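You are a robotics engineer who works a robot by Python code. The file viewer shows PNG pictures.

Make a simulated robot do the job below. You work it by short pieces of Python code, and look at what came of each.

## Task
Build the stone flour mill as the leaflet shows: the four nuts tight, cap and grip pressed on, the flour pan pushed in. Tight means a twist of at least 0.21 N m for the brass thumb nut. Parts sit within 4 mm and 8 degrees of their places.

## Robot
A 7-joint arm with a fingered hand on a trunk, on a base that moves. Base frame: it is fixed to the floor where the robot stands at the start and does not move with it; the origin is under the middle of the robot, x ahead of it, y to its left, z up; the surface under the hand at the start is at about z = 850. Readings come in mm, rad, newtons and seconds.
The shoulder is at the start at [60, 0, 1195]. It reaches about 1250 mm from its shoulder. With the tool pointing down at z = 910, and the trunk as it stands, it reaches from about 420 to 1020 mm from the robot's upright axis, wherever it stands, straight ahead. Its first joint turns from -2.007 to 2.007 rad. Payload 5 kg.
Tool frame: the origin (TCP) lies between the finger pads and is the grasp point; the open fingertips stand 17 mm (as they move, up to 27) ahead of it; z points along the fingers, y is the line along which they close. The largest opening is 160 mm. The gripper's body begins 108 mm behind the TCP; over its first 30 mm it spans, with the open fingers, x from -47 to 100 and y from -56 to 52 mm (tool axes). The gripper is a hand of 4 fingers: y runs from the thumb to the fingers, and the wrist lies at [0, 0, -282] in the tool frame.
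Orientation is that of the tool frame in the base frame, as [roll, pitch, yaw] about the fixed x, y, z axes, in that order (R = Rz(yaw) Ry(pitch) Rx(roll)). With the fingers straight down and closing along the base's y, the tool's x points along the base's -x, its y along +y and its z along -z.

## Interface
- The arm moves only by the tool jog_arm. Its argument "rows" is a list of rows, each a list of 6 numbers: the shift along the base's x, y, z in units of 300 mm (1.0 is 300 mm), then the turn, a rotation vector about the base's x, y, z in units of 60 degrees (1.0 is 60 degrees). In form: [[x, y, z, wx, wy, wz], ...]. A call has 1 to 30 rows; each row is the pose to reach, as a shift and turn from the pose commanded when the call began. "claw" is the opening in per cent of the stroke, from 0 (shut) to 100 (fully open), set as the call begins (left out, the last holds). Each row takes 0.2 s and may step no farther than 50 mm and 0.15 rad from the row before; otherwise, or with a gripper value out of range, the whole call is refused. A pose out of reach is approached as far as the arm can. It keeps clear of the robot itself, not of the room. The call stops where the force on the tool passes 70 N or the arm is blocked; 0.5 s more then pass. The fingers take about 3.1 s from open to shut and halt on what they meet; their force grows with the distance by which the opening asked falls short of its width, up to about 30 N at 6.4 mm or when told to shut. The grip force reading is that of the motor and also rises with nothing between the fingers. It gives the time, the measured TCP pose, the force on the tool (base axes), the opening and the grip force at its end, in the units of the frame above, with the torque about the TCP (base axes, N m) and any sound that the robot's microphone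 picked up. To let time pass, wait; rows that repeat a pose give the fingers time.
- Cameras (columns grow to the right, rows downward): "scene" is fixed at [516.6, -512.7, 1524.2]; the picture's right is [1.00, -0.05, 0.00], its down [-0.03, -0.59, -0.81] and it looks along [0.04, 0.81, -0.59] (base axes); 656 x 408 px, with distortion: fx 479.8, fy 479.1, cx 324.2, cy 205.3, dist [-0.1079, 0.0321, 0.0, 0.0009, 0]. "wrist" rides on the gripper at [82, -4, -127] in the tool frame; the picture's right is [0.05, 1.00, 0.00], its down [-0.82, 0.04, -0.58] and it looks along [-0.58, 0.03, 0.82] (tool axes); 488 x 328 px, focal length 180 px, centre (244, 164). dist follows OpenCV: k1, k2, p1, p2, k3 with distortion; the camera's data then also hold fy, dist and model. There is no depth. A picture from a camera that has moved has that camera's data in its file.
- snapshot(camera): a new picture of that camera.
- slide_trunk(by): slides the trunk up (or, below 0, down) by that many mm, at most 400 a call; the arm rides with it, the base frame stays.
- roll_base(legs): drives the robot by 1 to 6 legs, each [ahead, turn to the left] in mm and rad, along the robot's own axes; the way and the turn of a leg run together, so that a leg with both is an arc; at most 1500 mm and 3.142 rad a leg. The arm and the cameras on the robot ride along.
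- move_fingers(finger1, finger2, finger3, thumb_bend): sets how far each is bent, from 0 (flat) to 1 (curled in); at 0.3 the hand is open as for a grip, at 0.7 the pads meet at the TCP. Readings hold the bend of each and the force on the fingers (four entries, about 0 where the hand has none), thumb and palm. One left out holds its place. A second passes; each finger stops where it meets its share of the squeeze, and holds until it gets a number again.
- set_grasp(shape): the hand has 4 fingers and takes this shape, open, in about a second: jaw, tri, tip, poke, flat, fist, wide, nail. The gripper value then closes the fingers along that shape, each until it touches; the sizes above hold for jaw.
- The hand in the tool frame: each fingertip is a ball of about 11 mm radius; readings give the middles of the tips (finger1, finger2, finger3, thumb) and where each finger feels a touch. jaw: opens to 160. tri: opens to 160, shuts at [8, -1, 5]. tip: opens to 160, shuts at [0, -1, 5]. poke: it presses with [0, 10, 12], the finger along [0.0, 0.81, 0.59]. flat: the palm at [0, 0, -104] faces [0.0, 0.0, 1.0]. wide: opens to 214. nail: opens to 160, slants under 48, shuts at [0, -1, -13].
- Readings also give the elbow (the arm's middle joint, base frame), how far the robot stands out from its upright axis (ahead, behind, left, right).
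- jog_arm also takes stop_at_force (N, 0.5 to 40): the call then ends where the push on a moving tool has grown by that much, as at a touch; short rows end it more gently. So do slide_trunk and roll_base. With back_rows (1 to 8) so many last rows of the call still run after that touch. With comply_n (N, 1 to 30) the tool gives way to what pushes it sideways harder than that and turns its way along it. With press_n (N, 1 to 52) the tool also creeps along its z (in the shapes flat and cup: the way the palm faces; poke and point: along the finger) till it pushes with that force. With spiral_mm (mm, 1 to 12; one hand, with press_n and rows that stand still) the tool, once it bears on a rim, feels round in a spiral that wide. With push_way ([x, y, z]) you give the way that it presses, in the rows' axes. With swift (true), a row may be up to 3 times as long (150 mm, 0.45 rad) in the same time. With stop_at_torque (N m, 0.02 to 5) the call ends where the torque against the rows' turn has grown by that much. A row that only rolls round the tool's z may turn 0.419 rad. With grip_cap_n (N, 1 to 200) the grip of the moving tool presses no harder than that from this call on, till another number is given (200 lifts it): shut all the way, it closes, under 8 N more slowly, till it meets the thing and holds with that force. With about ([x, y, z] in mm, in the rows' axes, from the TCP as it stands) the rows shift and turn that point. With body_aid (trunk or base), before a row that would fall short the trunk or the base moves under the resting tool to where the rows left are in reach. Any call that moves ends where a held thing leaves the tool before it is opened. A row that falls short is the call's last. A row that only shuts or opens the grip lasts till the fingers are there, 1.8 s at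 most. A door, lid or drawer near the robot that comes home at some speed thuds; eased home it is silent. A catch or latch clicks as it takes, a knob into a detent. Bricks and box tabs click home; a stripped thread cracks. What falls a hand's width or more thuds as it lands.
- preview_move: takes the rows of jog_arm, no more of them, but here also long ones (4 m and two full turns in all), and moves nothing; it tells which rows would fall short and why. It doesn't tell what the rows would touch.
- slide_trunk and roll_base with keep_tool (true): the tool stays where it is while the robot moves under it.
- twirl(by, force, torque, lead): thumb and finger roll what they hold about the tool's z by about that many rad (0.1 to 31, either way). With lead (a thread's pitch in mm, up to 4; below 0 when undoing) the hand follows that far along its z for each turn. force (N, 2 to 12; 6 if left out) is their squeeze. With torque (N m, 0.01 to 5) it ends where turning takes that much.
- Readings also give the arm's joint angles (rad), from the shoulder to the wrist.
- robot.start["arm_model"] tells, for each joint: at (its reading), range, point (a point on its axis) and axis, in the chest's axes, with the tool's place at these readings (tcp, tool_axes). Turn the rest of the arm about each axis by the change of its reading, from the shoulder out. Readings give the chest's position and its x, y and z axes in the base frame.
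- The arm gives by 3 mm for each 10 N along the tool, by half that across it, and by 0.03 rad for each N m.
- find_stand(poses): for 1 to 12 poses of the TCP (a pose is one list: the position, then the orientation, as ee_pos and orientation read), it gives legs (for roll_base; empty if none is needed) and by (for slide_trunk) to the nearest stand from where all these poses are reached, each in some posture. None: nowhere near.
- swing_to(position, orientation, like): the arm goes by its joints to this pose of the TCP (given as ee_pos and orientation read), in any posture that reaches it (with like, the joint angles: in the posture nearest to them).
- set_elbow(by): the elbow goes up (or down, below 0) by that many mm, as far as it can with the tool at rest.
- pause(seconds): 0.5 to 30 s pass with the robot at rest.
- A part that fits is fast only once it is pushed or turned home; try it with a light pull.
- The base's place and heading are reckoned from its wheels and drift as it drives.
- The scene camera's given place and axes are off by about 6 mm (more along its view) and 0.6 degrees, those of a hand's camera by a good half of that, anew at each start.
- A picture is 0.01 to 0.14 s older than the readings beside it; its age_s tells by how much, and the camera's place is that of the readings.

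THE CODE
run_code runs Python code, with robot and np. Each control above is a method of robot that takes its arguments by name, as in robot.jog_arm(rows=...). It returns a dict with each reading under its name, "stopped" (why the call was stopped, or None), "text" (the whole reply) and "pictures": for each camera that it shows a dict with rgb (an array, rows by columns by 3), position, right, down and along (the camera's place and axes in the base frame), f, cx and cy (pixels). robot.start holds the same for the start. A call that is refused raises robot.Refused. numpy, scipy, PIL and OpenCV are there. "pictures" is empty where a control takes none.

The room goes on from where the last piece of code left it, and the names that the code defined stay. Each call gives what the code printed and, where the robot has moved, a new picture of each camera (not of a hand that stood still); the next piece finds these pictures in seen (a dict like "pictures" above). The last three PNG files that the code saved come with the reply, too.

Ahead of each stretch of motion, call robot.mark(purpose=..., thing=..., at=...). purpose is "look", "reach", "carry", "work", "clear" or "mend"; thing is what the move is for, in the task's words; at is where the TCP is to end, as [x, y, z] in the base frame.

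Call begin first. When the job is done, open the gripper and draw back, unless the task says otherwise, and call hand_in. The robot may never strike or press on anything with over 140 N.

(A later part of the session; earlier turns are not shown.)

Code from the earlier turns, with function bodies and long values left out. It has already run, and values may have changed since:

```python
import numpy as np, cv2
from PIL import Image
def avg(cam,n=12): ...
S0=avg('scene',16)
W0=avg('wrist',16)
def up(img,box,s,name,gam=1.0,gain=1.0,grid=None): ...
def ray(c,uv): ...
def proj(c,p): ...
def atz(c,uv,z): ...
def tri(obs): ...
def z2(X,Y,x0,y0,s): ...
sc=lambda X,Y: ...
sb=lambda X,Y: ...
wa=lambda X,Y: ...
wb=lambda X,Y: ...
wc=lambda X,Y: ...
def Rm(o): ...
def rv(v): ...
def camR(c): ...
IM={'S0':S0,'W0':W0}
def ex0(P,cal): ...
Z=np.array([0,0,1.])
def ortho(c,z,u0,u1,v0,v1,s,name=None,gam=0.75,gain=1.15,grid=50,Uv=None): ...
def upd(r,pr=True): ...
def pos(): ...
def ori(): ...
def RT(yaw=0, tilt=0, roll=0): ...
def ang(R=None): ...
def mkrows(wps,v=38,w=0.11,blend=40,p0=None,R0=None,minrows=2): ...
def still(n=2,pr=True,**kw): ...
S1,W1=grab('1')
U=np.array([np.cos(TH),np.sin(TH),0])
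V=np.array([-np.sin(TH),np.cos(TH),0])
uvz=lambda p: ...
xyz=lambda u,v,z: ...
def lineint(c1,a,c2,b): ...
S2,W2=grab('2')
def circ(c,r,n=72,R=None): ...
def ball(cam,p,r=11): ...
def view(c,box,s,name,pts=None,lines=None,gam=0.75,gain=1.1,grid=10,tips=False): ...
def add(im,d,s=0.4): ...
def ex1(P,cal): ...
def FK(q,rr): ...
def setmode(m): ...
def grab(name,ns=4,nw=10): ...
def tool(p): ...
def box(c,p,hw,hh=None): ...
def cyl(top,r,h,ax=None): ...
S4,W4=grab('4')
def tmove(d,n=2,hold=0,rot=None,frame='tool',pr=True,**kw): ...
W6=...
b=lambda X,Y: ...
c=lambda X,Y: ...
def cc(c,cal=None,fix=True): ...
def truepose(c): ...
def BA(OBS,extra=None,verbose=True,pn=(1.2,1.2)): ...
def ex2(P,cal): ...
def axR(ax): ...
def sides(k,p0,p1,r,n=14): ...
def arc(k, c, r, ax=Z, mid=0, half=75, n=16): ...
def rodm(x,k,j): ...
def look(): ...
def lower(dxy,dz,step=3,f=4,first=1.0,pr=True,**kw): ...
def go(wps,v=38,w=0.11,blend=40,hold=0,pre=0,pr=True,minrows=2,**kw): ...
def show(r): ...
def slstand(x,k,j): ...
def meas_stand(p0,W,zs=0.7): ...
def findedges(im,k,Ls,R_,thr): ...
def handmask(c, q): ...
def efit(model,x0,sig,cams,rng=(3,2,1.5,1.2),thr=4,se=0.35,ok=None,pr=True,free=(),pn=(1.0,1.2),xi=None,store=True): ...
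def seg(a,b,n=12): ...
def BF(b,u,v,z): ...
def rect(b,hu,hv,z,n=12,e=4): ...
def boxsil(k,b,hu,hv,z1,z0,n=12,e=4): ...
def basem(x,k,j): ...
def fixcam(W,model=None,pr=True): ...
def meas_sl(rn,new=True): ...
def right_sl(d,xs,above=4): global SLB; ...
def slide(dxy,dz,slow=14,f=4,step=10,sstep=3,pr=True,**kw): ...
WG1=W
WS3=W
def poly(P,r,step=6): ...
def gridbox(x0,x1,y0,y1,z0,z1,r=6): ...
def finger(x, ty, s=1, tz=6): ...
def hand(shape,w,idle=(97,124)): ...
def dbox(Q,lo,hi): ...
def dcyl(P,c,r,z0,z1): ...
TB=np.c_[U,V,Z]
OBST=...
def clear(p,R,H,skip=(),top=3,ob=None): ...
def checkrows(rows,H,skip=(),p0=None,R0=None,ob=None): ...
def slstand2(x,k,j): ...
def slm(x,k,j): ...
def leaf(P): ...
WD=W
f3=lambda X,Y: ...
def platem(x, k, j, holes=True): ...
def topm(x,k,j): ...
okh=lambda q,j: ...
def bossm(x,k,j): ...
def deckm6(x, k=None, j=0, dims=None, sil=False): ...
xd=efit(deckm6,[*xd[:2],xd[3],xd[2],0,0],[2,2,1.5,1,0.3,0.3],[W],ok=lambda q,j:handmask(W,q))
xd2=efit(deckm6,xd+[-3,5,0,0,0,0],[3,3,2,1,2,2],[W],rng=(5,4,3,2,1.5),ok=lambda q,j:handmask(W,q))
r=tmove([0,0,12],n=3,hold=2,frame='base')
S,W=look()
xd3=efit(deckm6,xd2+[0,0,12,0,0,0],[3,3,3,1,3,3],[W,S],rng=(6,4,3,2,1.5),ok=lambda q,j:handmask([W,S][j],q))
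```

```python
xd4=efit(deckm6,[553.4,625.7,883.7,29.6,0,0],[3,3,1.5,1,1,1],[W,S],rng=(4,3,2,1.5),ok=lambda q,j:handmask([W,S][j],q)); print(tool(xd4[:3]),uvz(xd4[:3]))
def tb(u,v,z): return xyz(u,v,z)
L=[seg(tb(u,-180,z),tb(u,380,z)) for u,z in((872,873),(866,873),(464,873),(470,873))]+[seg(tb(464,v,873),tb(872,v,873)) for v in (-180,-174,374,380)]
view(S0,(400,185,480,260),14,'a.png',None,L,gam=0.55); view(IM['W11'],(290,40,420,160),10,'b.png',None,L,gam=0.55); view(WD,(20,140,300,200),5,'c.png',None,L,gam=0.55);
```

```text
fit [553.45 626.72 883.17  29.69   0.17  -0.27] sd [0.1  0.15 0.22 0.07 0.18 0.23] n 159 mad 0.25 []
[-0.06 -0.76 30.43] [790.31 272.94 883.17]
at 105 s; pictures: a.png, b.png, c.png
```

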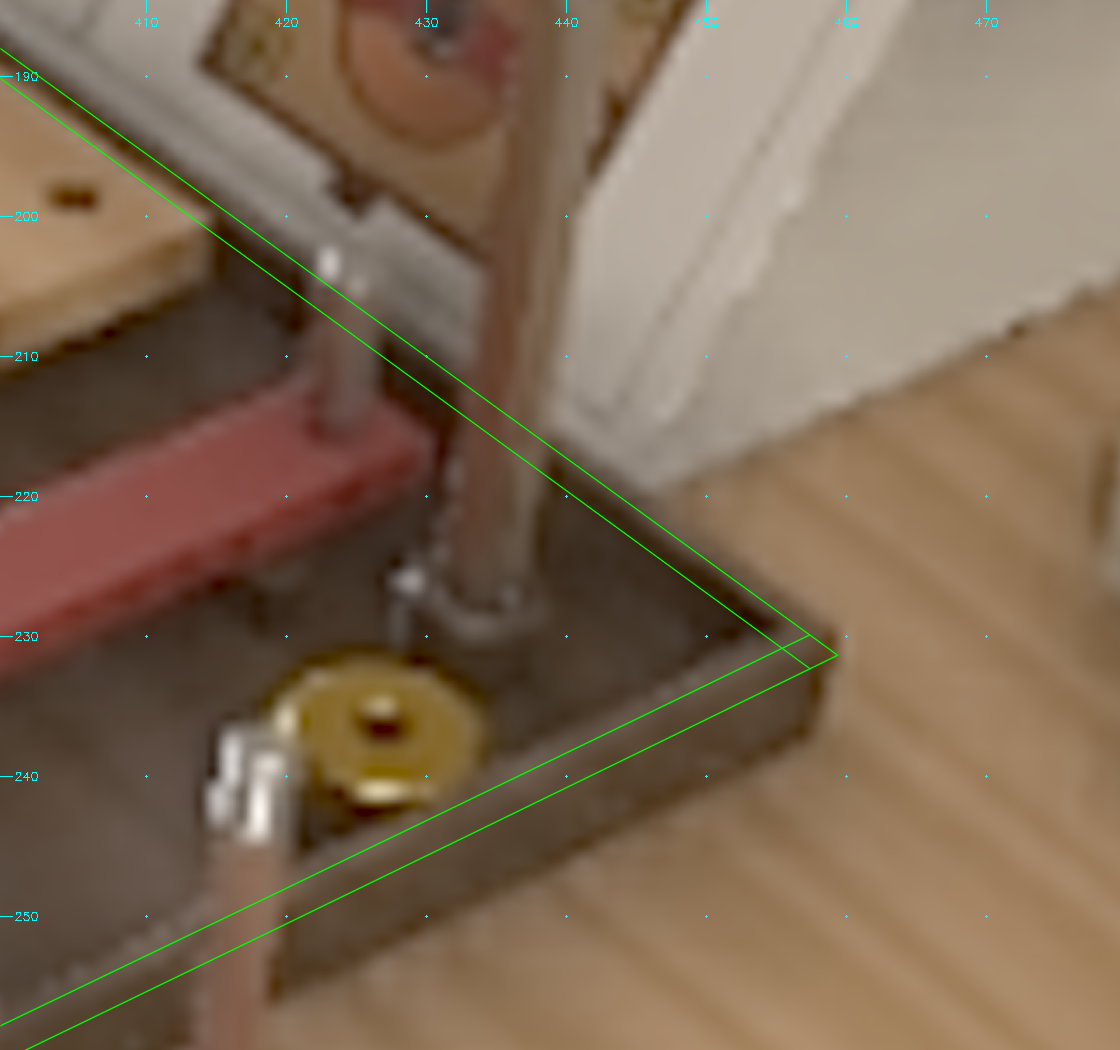

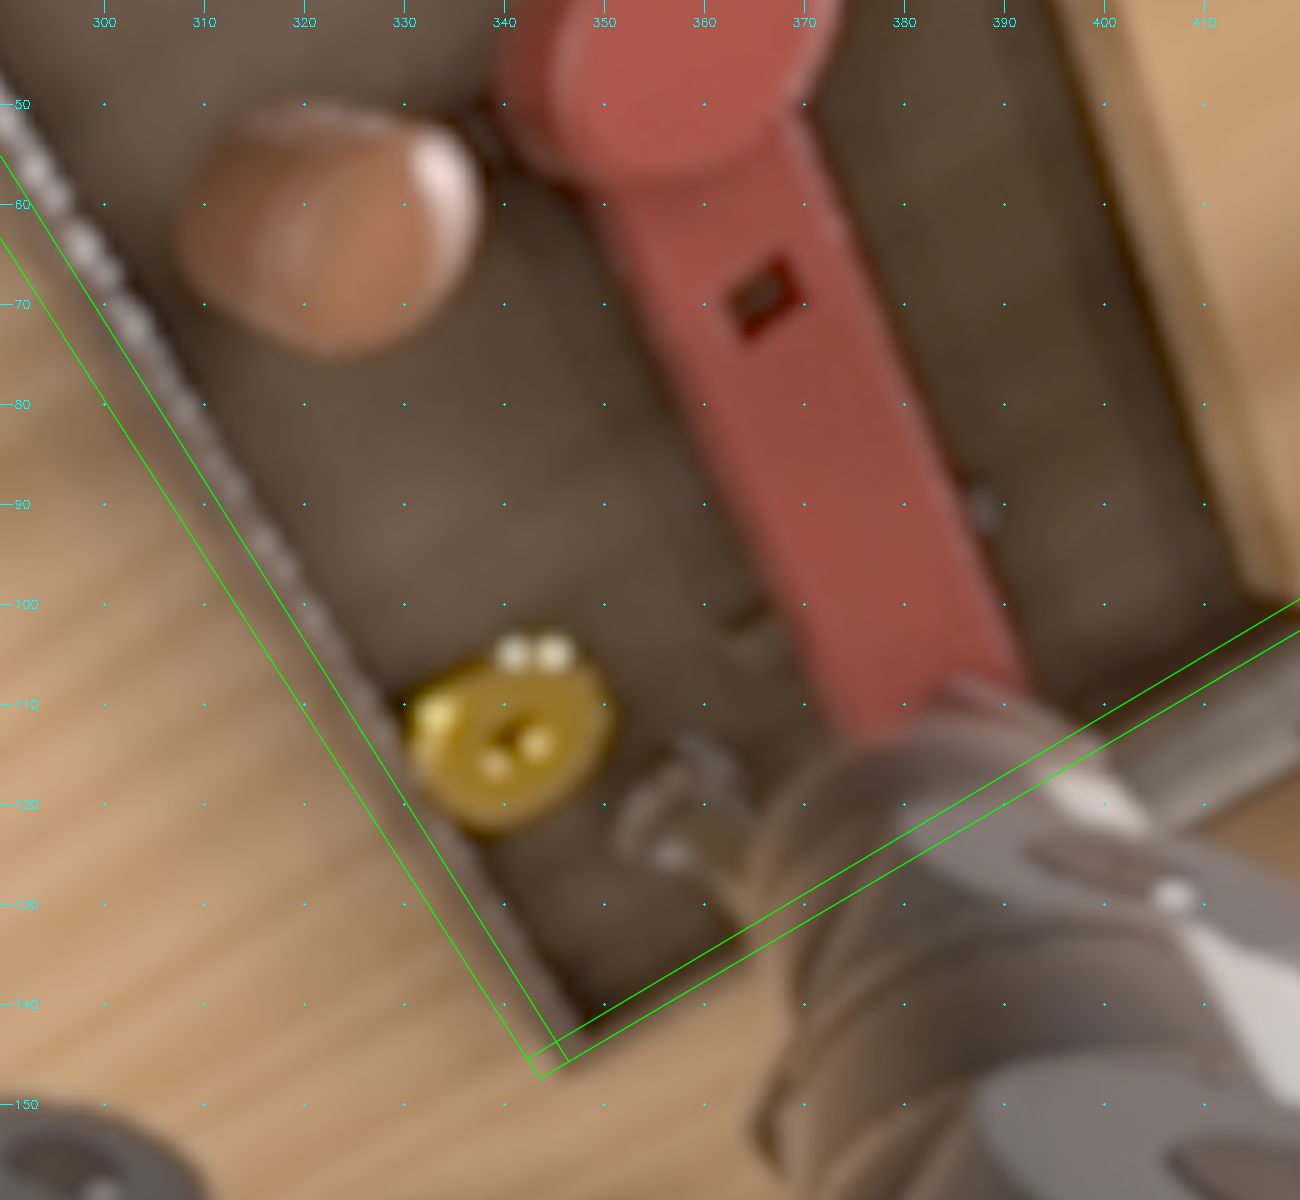

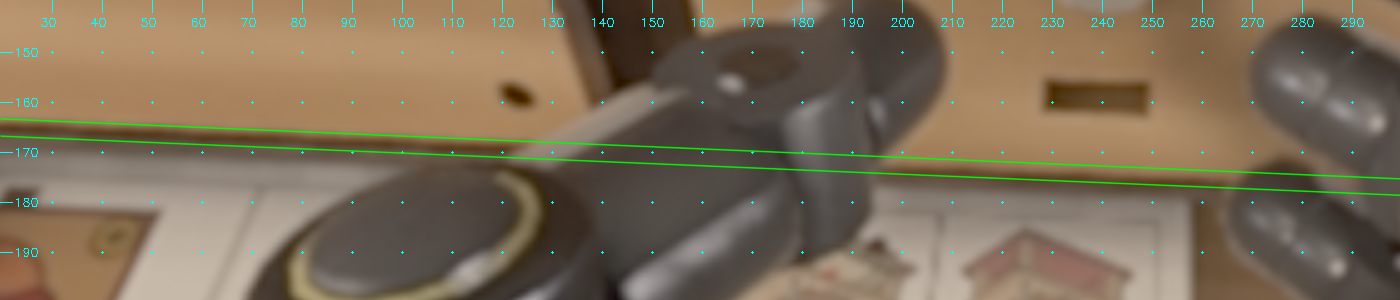

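```python
def traym(x,k,j):
    uf,vr,zt,zb,un=x
    L=[seg(tb(uf,vr+6,zt),tb(uf,-30,zt),20)]
    if 'dist' in k: L+=[seg(tb(640,vr,zb),tb(uf-5,vr,zb),20),seg(tb(un+5,vr,zb),tb(560,vr,zb),12),seg(tb(un+5,vr,zt),tb(uf-5,vr,zt),30),seg(tb(un,vr+5,zb),tb(un,250,zb),20)]
    elif j==1: L+=[seg(tb(uf,-30,zt),tb(uf,260,zt),20)]
    else: L+=[seg(tb(un+5,vr,zb if (k['position']@V)<vr else zt),tb(uf-5,vr,zb if (k['position']@V)<vr else zt),30)]
    return L
cams=[S0,WD,IM['W11'],W6,W0,W2,WG1]
TR=efit(traym,[873,-178,872,854,464],[4,4,4,3,4],cams,ok=lambda q,j:handmask(cams[j],q)|(j==0))
p,e=tri([(cc(S0),(459,229.8)),(cc(IM['W11']),(345.3,147.2))]); print(uvz(p),e)
# leaflet plane from matched marks
for n,a,b in [('13',(345.5,124.6),z2(736,717,0,0,3)),('14',(371.5,128.5),z2(585,715,0,0,3)),('grip13',(362.2,131.8),z2(653,668,0,0,3)),('knobFA',(424,198),z2(72,538,0,0,3))]:
    p,e=tri([(cc(S0),a),(cc(WD),b)]); print(n,uvz(p),e)
view(S0,(280,190,470,325),7,'a.png',None,traym(TR,cc(S0),0),gam=0.6); view(WG1,(250,0,488,200),6,'b.png',None,traym(TR,cc(WG1),6),gam=0.55);
```

```text
fit [ 873.59 -176.72  873.9   851.93  468.05] sd [0.4  0.14 0.19 0.41 0.34] n 216 mad 0.2 []
[ 873.01 -177.29  874.64] [[-0.1, 0.1], [0.1, 0.1]]
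13 [896.45 281.41 940.78] [[1.5, -3.9], [-1.2, -10.4]]
14 [932.71 217.95 933.21] [[-0.1, 0.1], [-0.0, 0.3]]
grip13 [923.32 246.07 914.05] [[-0.0, 0.0], [-0.0, 0.1]]
knobFA [897.22 -40.08 869.49] [[0.1, -0.1], [0.1, -0.2]]
at 105 s; pictures: a.png, b.png
```

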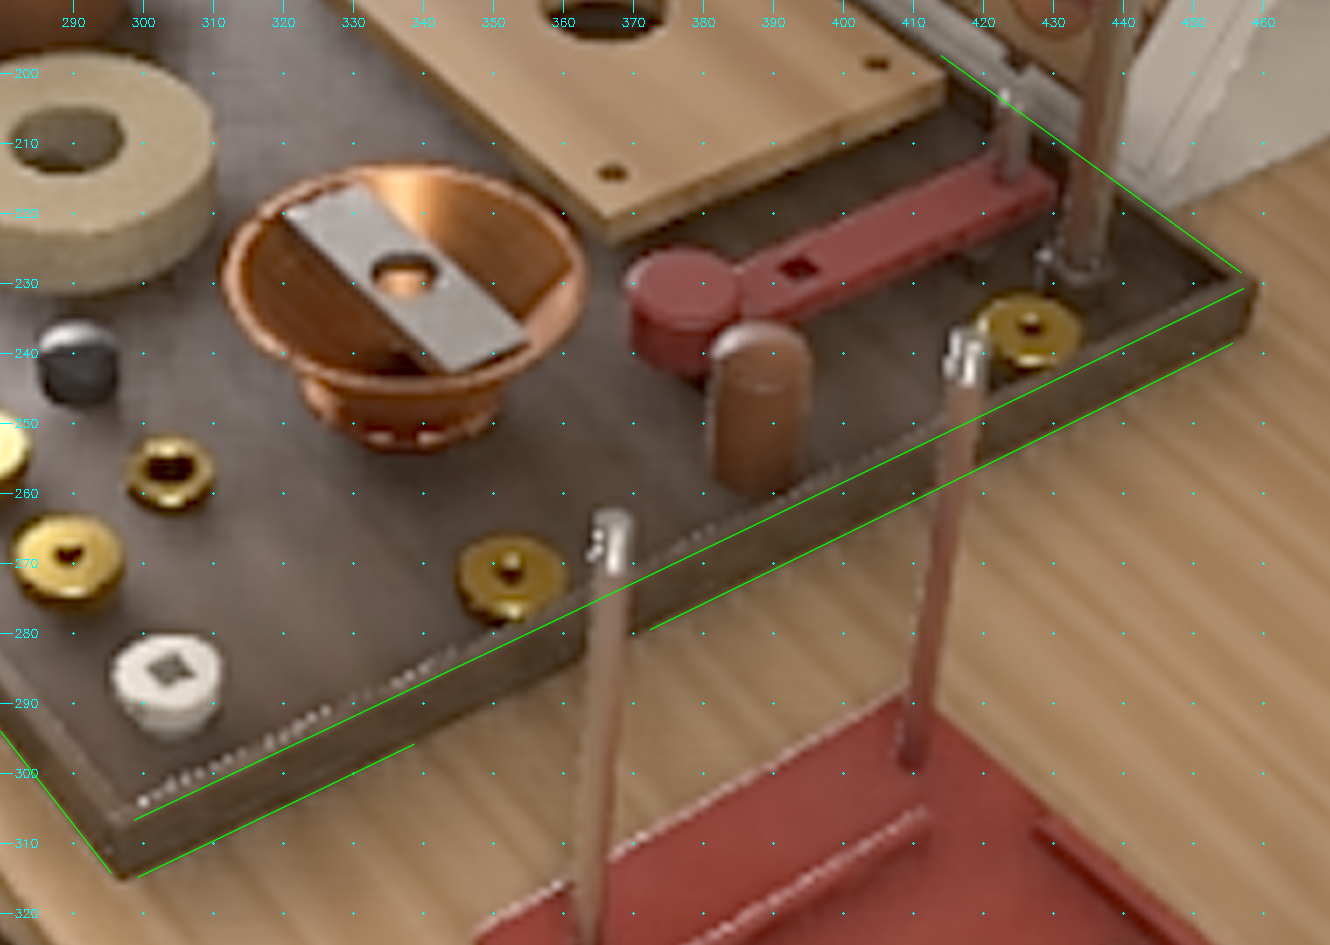

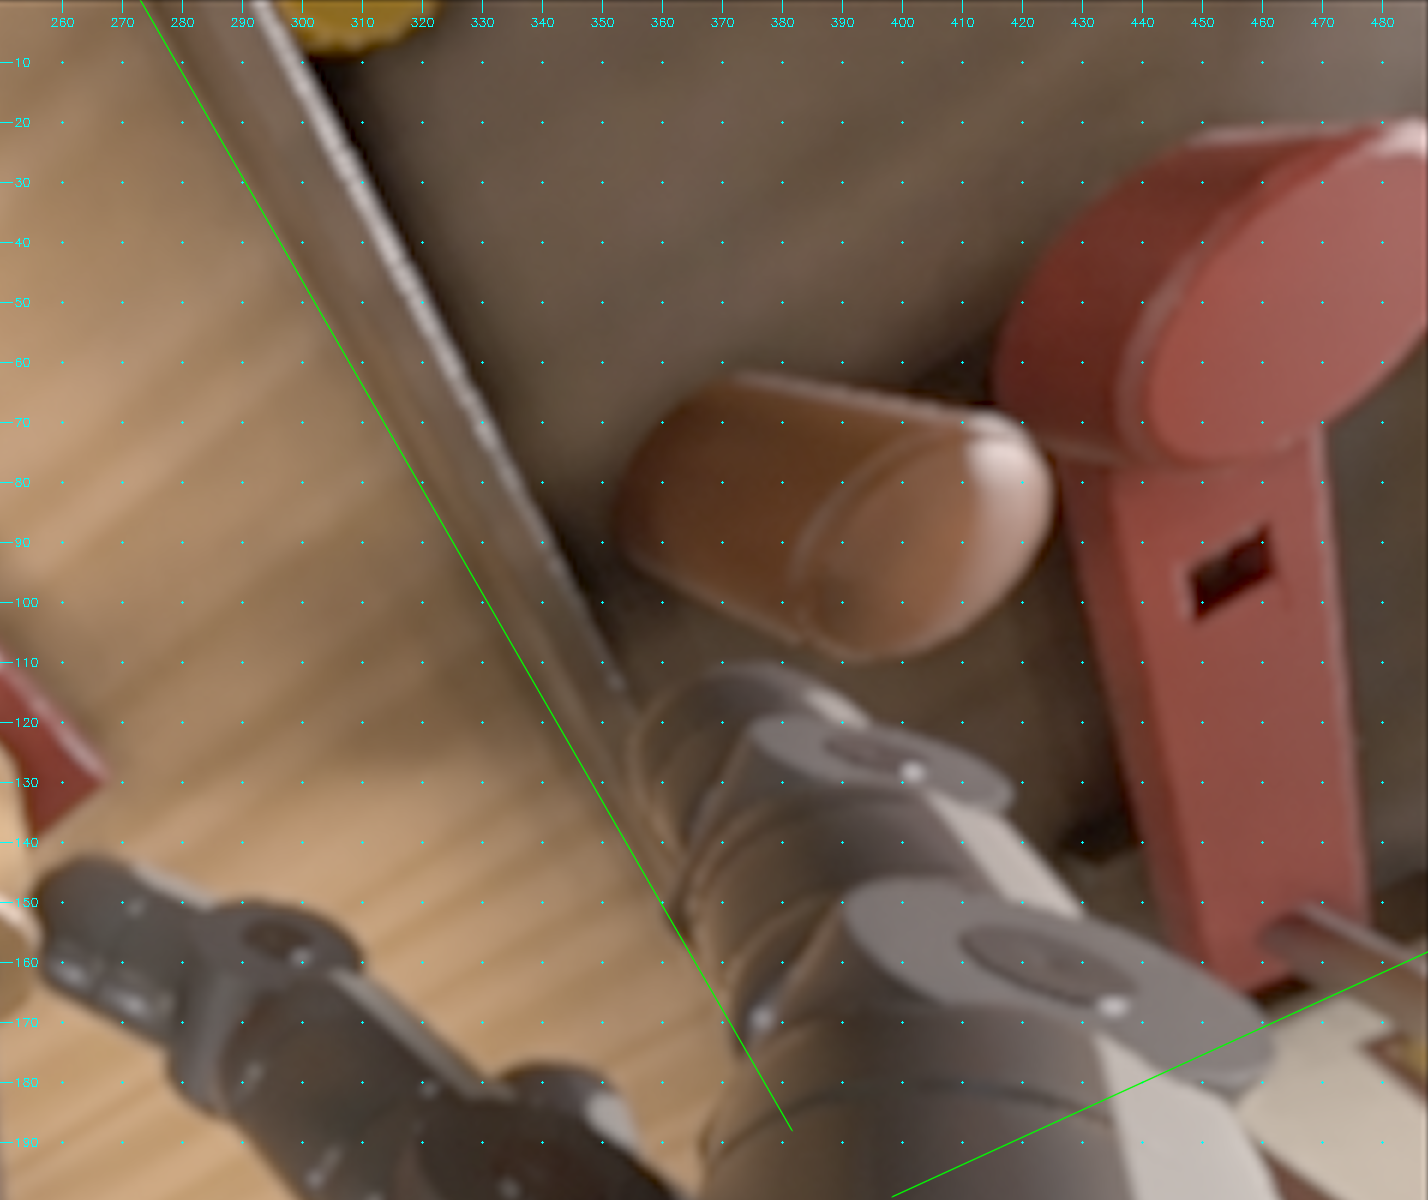

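```python
view(W4,(150,225,260,300),12,'a.png',gam=0.45,gain=1.6); view(S0,(300,150,430,232),10,'b.png',gam=0.45,gain=1.6); 
o=[view(IM[k],bx,6,None,gam=0.45,gain=1.8) for k,bx in (('W22',(0,70,120,180)),('W22',(200,60,320,170)))]
Image.fromarray(np.hstack(o)).save('c.png')
```

```text
at 105 s; pictures: a.png, b.png, c.png
```

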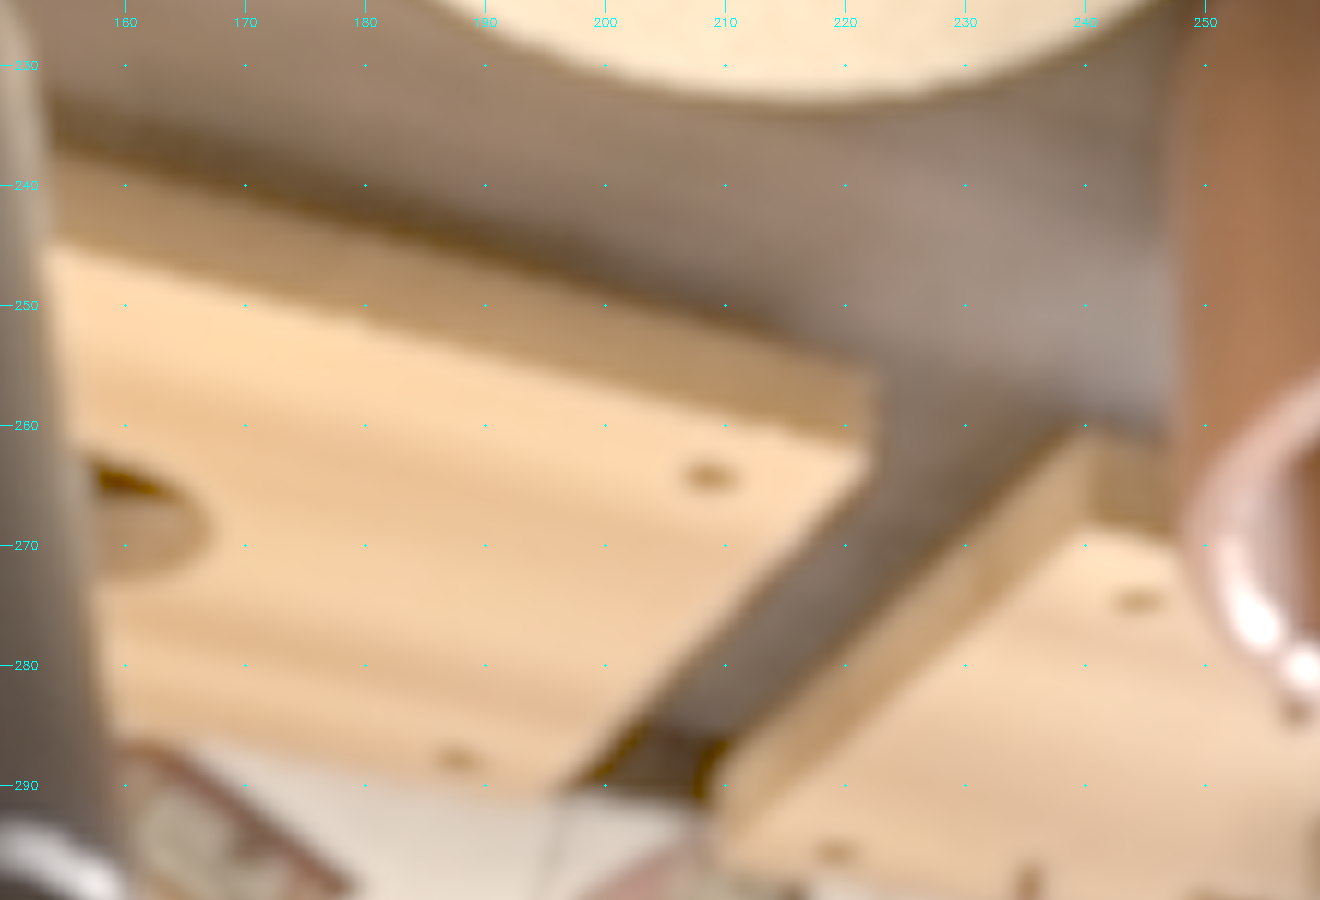

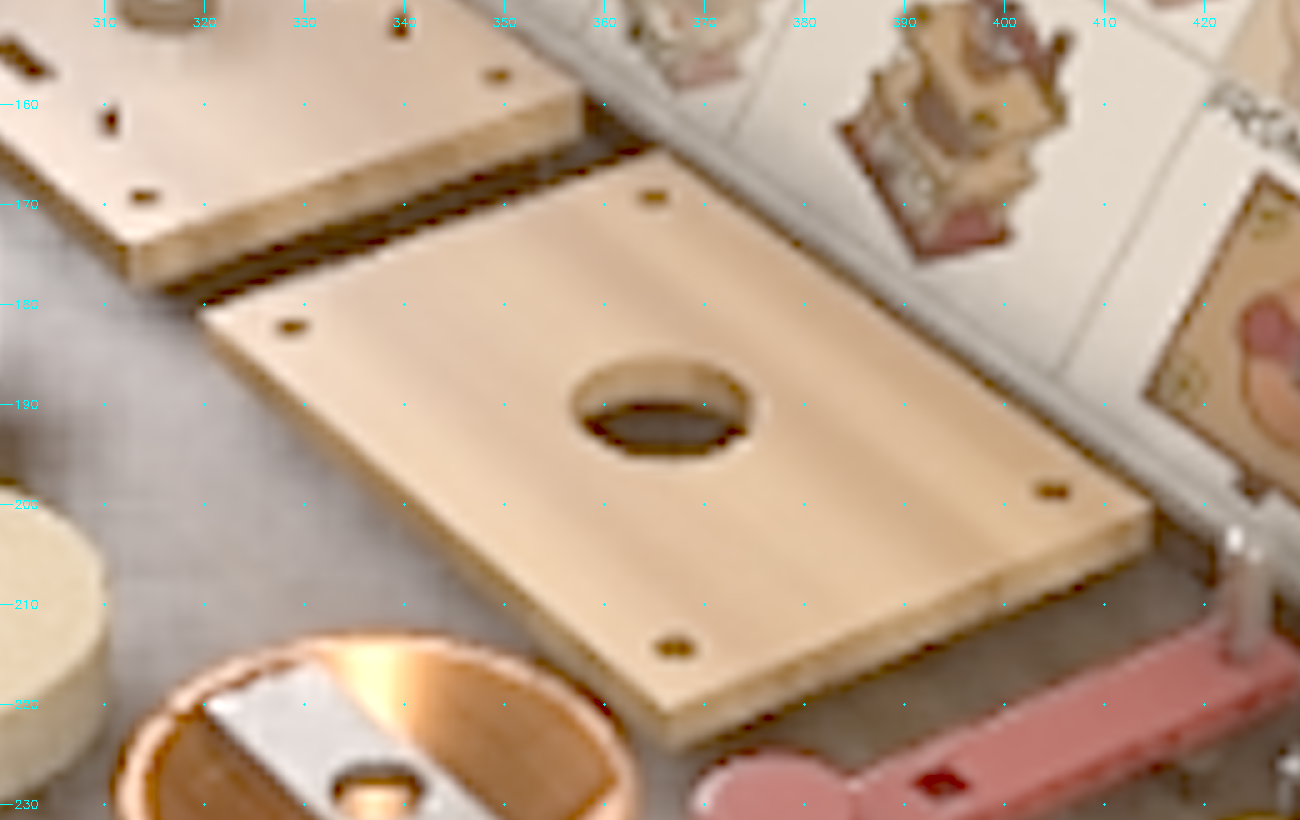

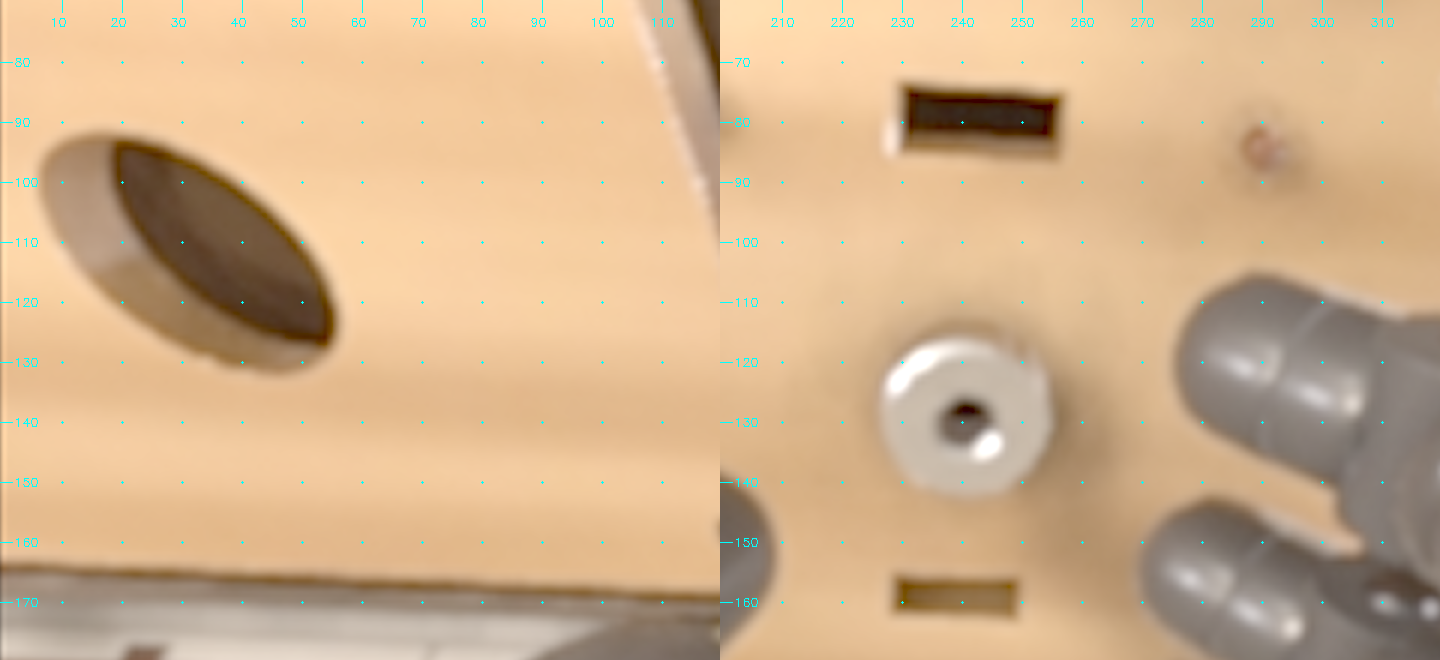

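```python
OBST['twF']=('b',(868,-177,850),(873.6,380,874)); OBST['twR']=('b',(468,-177,850),(873,-171,874)); OBST['twN']=('b',(468,-177,850),(474,380,874))
def leaf(P):
    Q=P@TB; d=(897+0.565*(Q[:,2]-869.5)-Q[:,0])*0.87; dv=np.maximum(np.maximum(-125-Q[:,1],Q[:,1]-300),0); dz=np.maximum(Q[:,2]-1150,0)
    return np.where((dv>0)|(dz>0),np.sqrt(np.maximum(d,0)**2+dv**2+dz**2),d)
OBST['leaf']=('f',leaf)
cams=[S0,W1,W2,W4]
def casm(x,k,j): return [arc(k,x[:3],x[3],Z,180,100,24),arc(k,x[:3],x[4],Z,0,70),arc(k,x[:3],x[4],Z,180,70)]+(sides(k,x[:3]-Z*45,x[:3]-Z*3,x[3],8) if j!=1 else [])
CAS=efit(casm,[*xyz(620,208,915),59,54],[4,4,4,3,3],cams,rng=(5,4,3,2,1.5),ok=lambda q,j:handmask(cams[j],q)|(j==0)); print(uvz(CAS[:3]))
OBST['casing']=('c',CAS[:3],CAS[3],860,CAS[2])
def bedm(x,k,j): return [arc(k,x[:3],x[3],Z,180,100,24),arc(k,x[:3],x[4],Z,0,175,24)]
cams=[W0,WS3,IM['W9'],IM['W15']]
BED=efit(bedm,[*xyz(628,330,880),48,14],[4,4,4,2,2],cams,rng=(5,4,3,2,1.5),thr=3); print(uvz(BED[:3]))
OBST['bed']=('c',BED[:3],BED[3],860,BED[2])
Image.fromarray(np.hstack([view(W0,(220,0,390,140),5,None,None,casm(CAS,cc(W0),1)+bedm(BED,cc(W0),0)),view(WS3,(40,100,240,240),5,None,None,casm(CAS,cc(WS3),0)+bedm(BED,cc(WS3),0))[:,:600]])).save('a.png')
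R=RT(-60.4); cu,cv,_=uvz(xd4[:3])
for u,z in ((cu-2,892),(cu-21,891),(cu-21,883)): print(clear(xyz(u,cv,z),R,hand('jaw',150),top=4))
p=pos(); wps=[(p+Z*28,RT(22)),(xyz(cu-2,cv,942),RT(-52)),(xyz(cu-2,cv,908),R)]
rows=mkrows(wps,v=30,w=0.11,blend=20); print(len(rows),checkrows(rows[:6],hand('jaw',60)),checkrows(rows[:11],hand('jaw',110))[:1],checkrows(rows[11:],hand('jaw',150))); print(robot.preview_move(rows=rows)['text'])
```

```text
fit [444.7  497.27 912.47  53.79  54.04] sd [0.21 0.32 0.23 0.21 0.2 ] n 201 mad 0.46 []
[631.92 213.82 912.47]
fit [386.32 597.83 878.7   48.38  14.52] sd [0.15 0.31 0.29 0.17 0.13] n 178 mad 0.26 []
[630.62 330.1  878.7 ]
[(1.0, 'twF', [30, 86, 6]), (14.0, 'sill', [100, -20, -112]), (14.1, 'tray', [30, 86, 6]), (16.8, 'leaf', [-30, 86, 6])]
[(5.8, 'twF', [-30, 86, 6]), (10.4, 'casing', [0, -86, -18]), (13.0, 'sill', [100, -20, -112]), (13.0, 'tray', [0, 86, 6])]
[(2.0, 'twF', [-30, 86, 6]), (5.0, 'sill', [100, -20, -112]), (5.0, 'tray', [0, 86, 6]), (10.4, 'casing', [0, -86, -18])]
17 [(17.3, 5, 'sill', [30, 59, -47]), (17.4, 4, 'sill', [30, 59, -47]), (18.1, 3, 'sill', [30, 59, -47])] [(5.2, 4, 'sill', [30, 72, -18])] [(17.0, 5, 'twF', [30, 86, 6]), (20.1, 0, 'sill', [30, 86, -18]), (23.1, 3, 'casing', [0, -88, 4])]
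every row is in reach
fingertips at the last pose, as now bent (base frame): [[533.0, 649.0, 908.0], [564.0, 632.0, 904.0], [563.0, 596.0, 908.0], [550.0, 623.0, 911.0]]
at 105 s; pictures: scene, wrist, a.png
```

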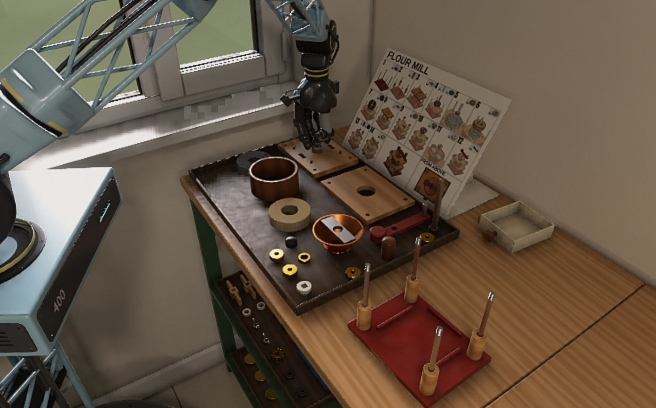

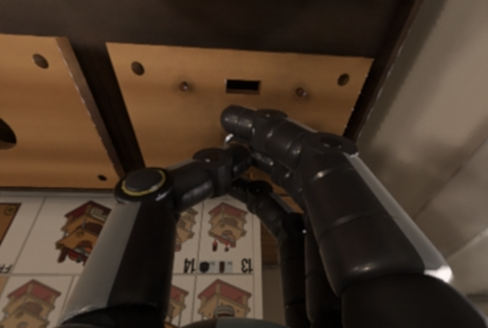

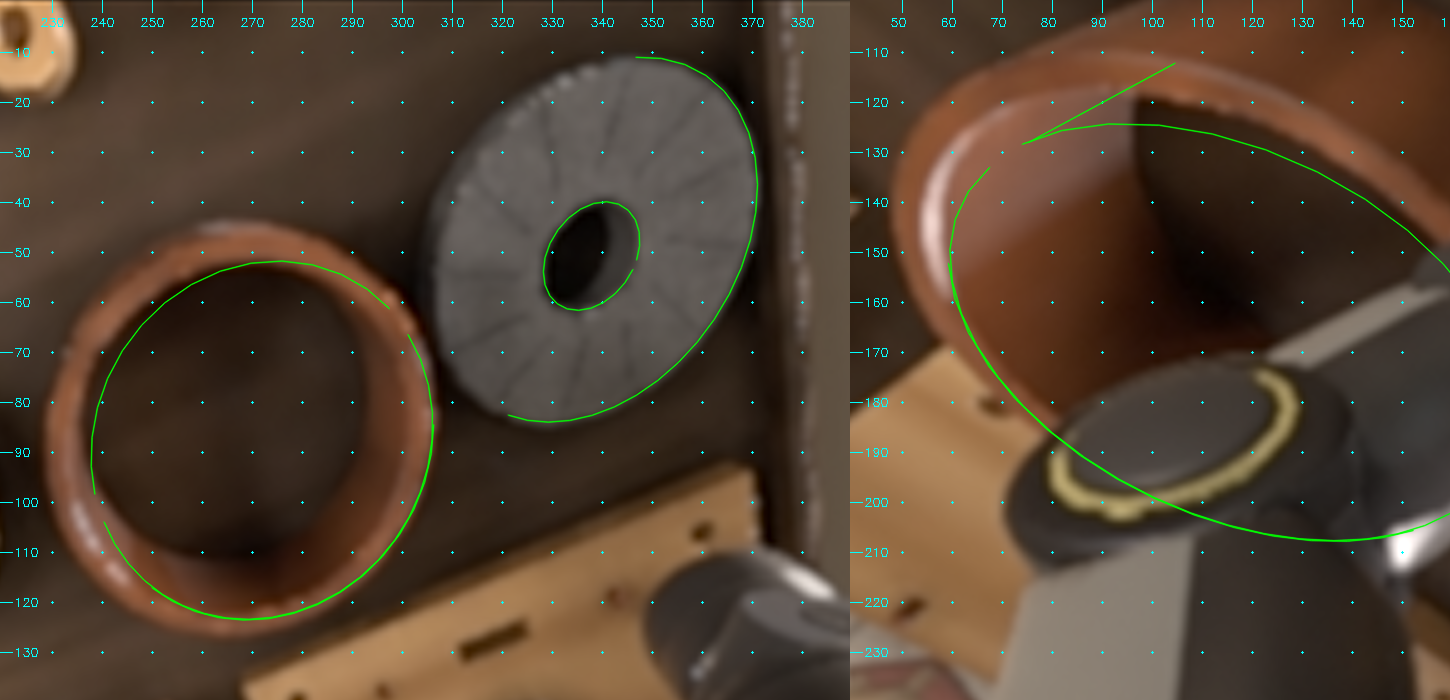

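```python
p0,_=tri([(cc(S0),(273,168.8)),(cc(W0),(267.8,85.2))]); print(uvz(p0))
cams=[S0,W0,W2]
def casm(x,k,j): return [circ(x[:3],x[3],48)] if j<2 else [arc(k,x[:3],x[3],Z,180,80,24)]
CAS=efit(casm,[*p0,61],[4,4,4,3],cams,rng=(2,1.5,1.5,1.2)); print(uvz(CAS[:3]))
OBST['casing']=('c',CAS[:3],CAS[3],860,CAS[2])
Lc=cyl(CAS[:3],CAS[3],CAS[2]-860)+[circ(CAS[:3],CAS[3]-5)]
Image.fromarray(np.hstack([view(W0,(220,30,320,140),6,None,None,Lc),view(S0,(240,150,310,205),12,None,None,Lc)])).save('a.png')
for u,z in ((cu-2,892),(cu-21,891),(cu-21,883)): print(clear(xyz(u,cv,z),R,hand('jaw',150),top=4))
```

```text
[624.32 210.79 912.36]
fit [443.38 490.07 915.68  59.88] sd [0.2  0.26 0.31 0.15] n 106 mad 0.2 []
[627.22 208.2  915.68]
[(1.0, 'twF', [30, 86, 6]), (14.0, 'sill', [100, -20, -112]), (14.1, 'tray', [30, 86, 6]), (16.8, 'leaf', [-30, 86, 6])]
[(5.8, 'twF', [-30, 86, 6]), (11.7, 'casing', [0, -86, -18]), (13.0, 'sill', [100, -20, -112]), (13.0, 'tray', [0, 86, 6])]
[(2.0, 'twF', [-30, 86, 6]), (5.0, 'sill', [100, -20, -112]), (5.0, 'tray', [0, 86, 6]), (11.7, 'casing', [0, -86, -18])]
at 105 s; pictures: a.png
```

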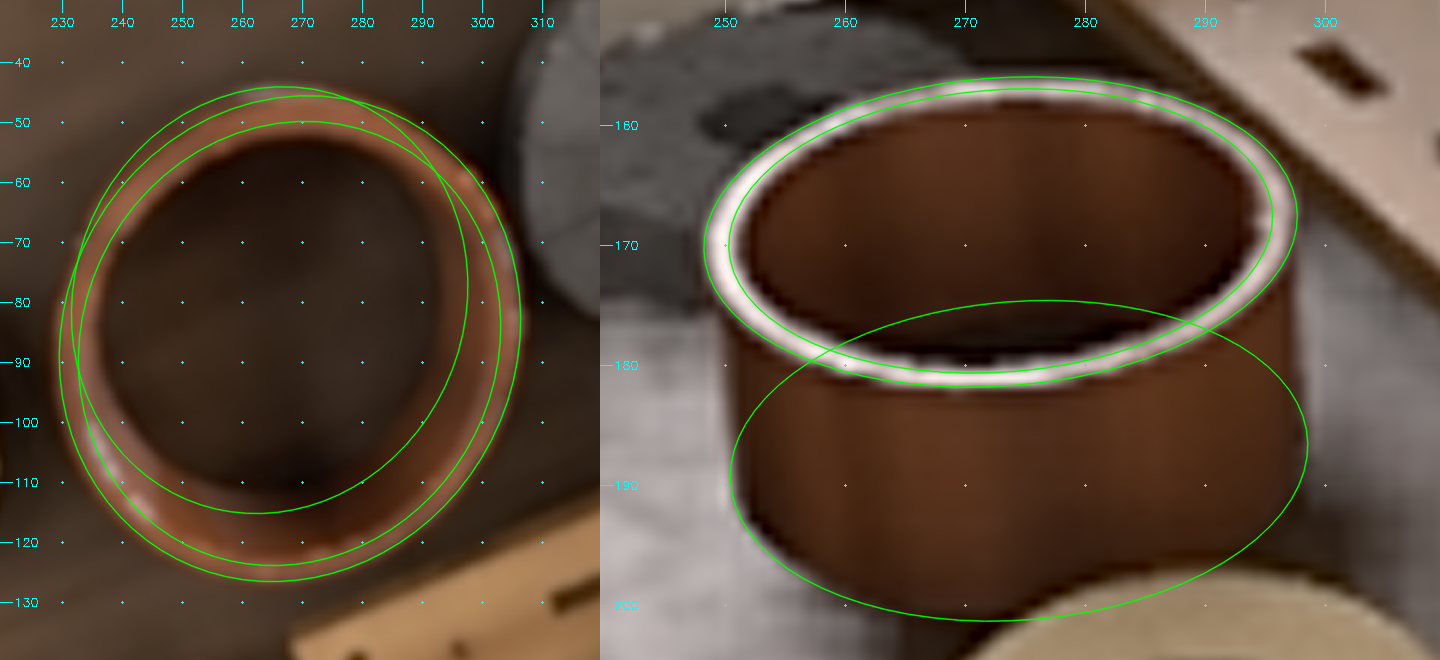

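```python
robot.mark(purpose='mend',thing='lower board, new grip across its long edges',at=xyz(cu-2,cv,892).round().tolist())
r=go(wps,v=30,w=0.11,blend=20,claw=94)
S,W=look(); print(r['fingertips'])
xd5=efit(deckm6,xd4,[2,2,1.5,1,0.3,0.3],[W],ok=lambda q,j:handmask(W,q)); print(tool(xd5[:3]),uvz(xd5[:3]),uvz(pos()))
L=deckm6(xd5)+[seg(tb(u,150,874),tb(u,380,874)) for u in (868,873.6)]
view(W,(0,0,488,328),3,'a.png',None,L,tips=True,grid=50);view(S,(265,90,375,190),10,'b.png',None,deckm6(xd4),tips=True);
```

```text
t=108.7 pos [550.9 626.2 908.1] ypr [-60.42, -0.11, 0.15] F [0.2, -0.6, 0.8] T [-0.02, -0.01, 0.04] w 150.1 gf 0.0 ff [0.0, 0.0, 0.1, 0.0, 0.1, 0.1] | stop: None
[[29.8, 86.0, 6.0], [-0.2, 86.1, 5.6], [-29.6, 85.8, 6.4], [-0.3, -88.0, 3.4]]
fit [552.38 626.97 882.42  29.62   0.15  -0.18] sd [0.11 0.1  0.13 0.06 0.1  0.18] n 105 mad 0.17 []
[-0.01  1.59 25.68] [789.5  273.68 882.42] [787.83 273.74 908.1 ]
at 109 s; pictures: scene, wrist, a.png, b.png
```

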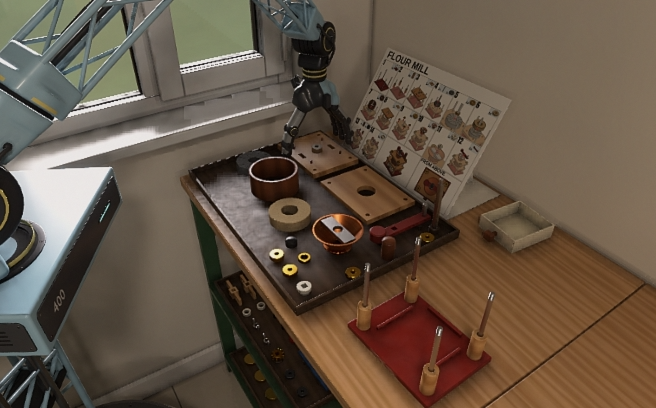

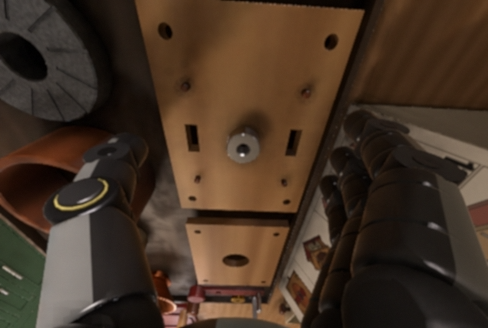

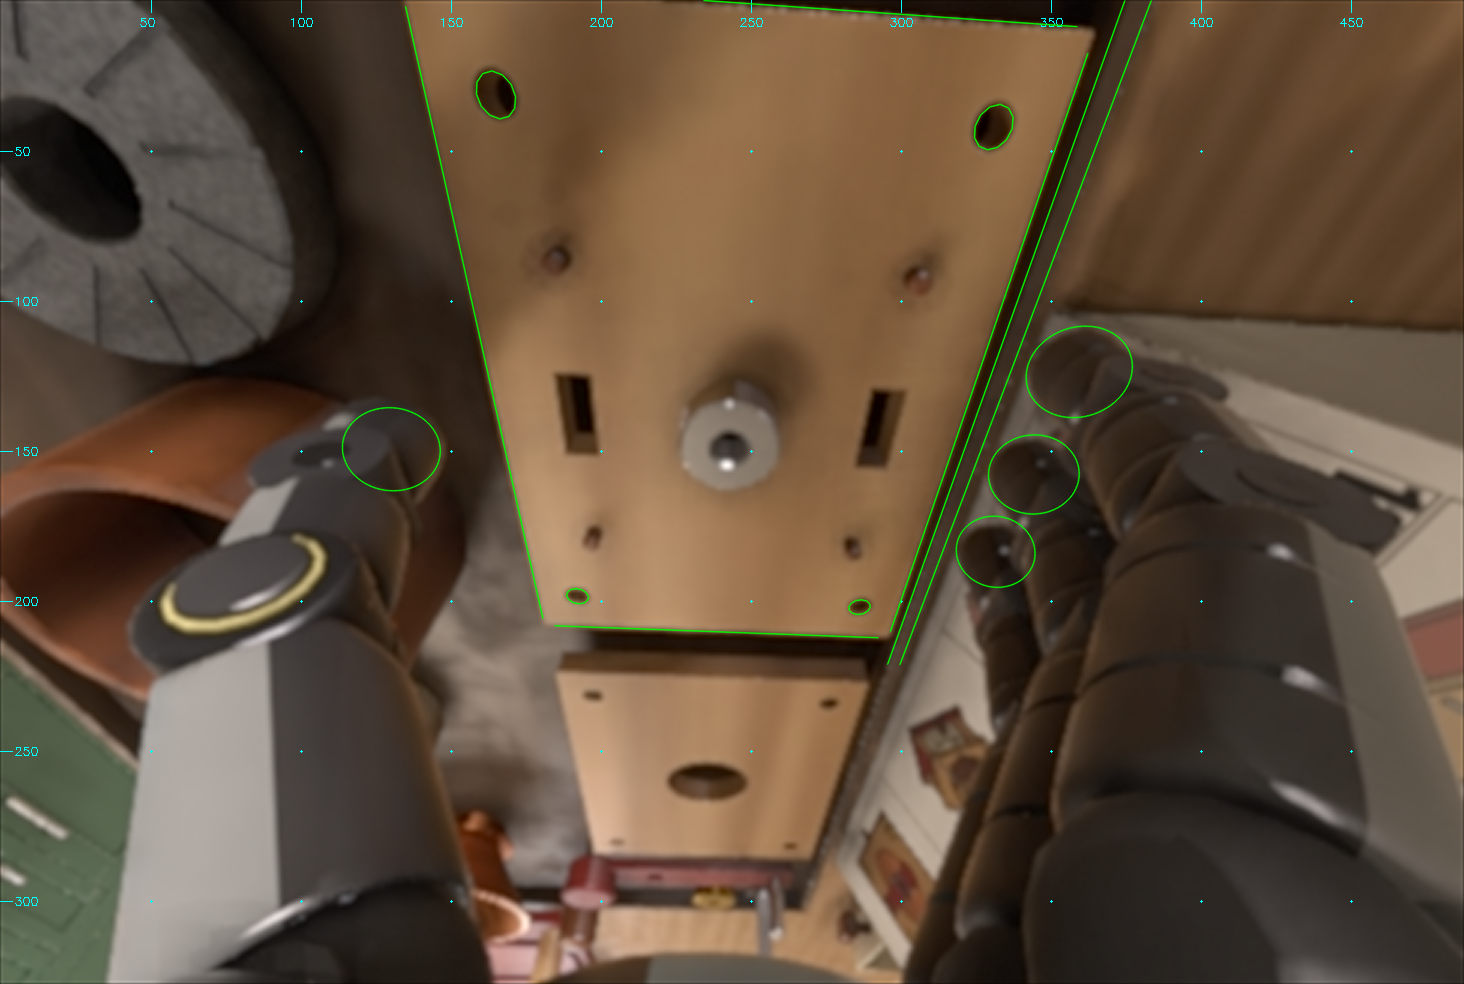

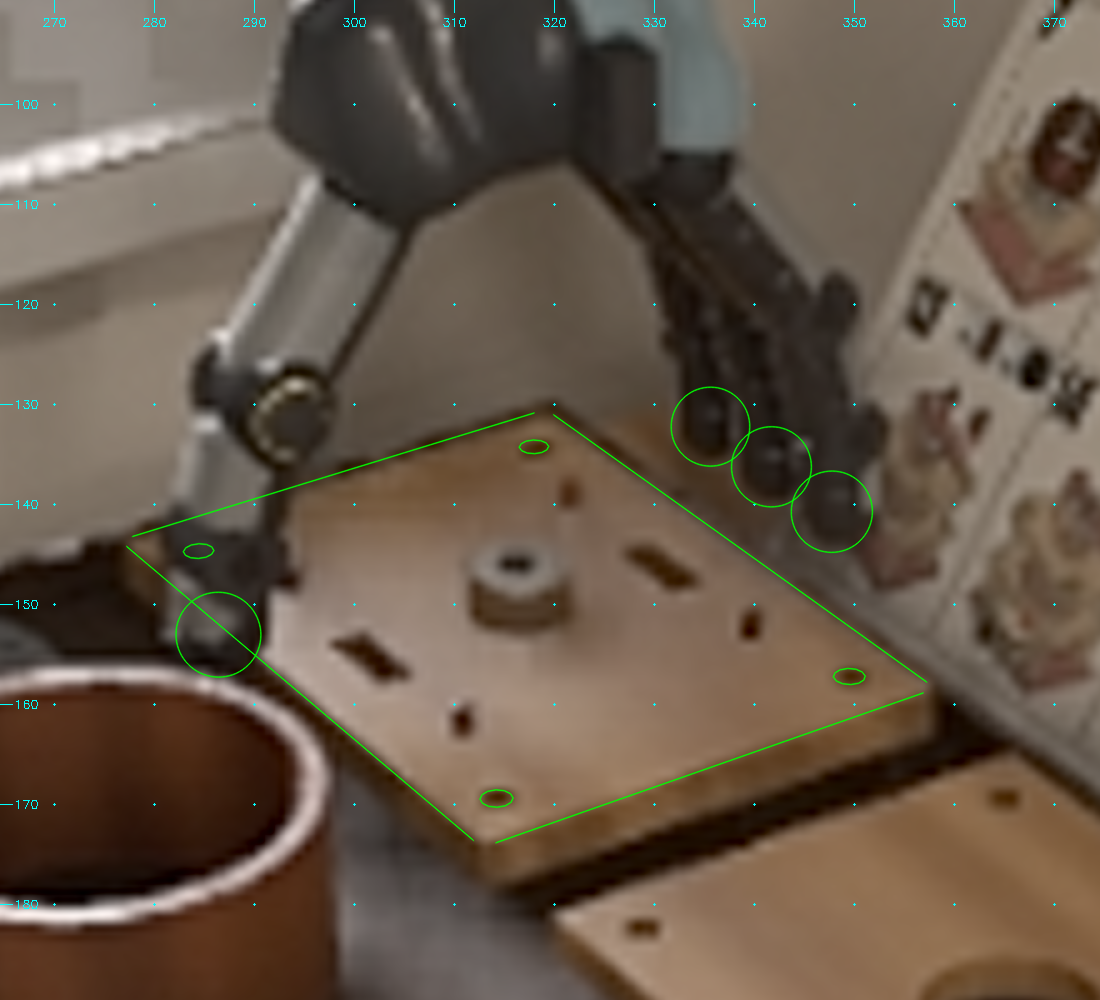

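```python
r=slide([0,0],21,slow=9,sstep=4,step=1.5,f=2)
```

```text
t=111.6 pos [551.8 626.7 889.7] ypr [-60.42, -0.06, -0.03] F [0.3, -0.1, 0.6] T [0.01, -0.04, -0.06] w 150.1 gf 0.0 ff [0.3, 0.2, 0.4, 0.0, 0.0, 0.1] | stop: None
    {'touch': [None, [-0.1, 85.9, 16.3], [-30.4, 86.1, 15.1], None]}
at 112 s; pictures: scene, wrist
```

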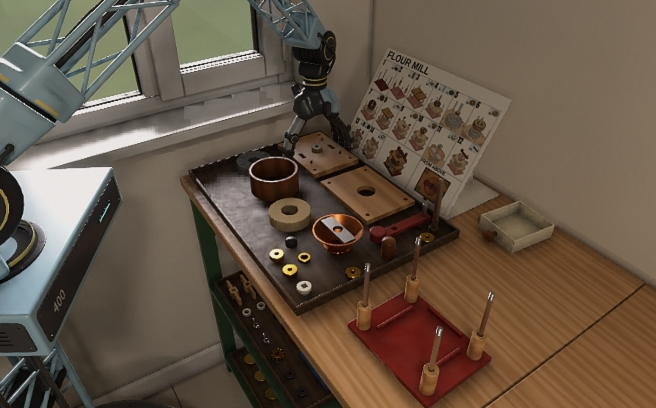

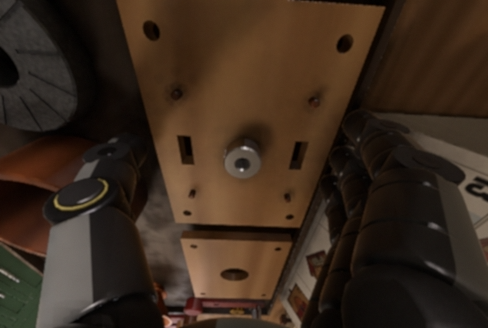

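```python
robot.mark(purpose='work',thing='lower board, drawn clear of the tray rim',at=(pos()-U*20-Z*6.5).round().tolist())
rows=[list(np.r_[(U*du+Z*dz)/300,0,0,0]) for du,dz in [(-4,0.4),(-8,0.4),(-12,0),(-16,-2.5),(-19,-5.5),(-20,-6.5)]]
r=upd(robot.jog_arm(rows=rows,stop_at_force=8))
S,W=look()
xd6=efit(deckm6,xd5+np.r_[-U*15,0,0,0],[3,3,1.5,1,1,1],[W],rng=(6,4,3,2,1.5),ok=lambda q,j:handmask(W,q)); print(tool(xd6[:3]),uvz(xd6[:3]),uvz(pos()))
L=deckm6(xd6)+[seg(tb(u,150,874),tb(u,380,874)) for u in (868,873.6)]
view(W,(0,0,488,328),3,'a.png',None,L,tips=True,grid=50);view(S,(255,90,365,190),10,'b.png',None,deckm6(xd6),tips=True);
```

```text
t=113.3 pos [534.7 616.4 880.6] ypr [-60.25, -0.06, 0.03] F [1.8, 1.0, 0.4] T [0.0, -0.03, 0.01] w 149.7 gf 0.1 ff [0.5, 0.2, 0.5, 0.1, 0.0, 0.0] | stop: None
    {'touch': [[29.6, 75.2, 1.2], None, [-29.5, 75.0, 2.7], None]}
fit [537.75 619.3  882.53  29.01   0.15  -0.16] sd [0.12 0.12 0.1  0.06 0.08 0.16] n 99 mad 0.24 []
[ 1.    4.09 -1.93] [772.99 274.21 882.53] [768.91 273.19 880.6 ]
at 113 s; pictures: scene, wrist, a.png, b.png
```

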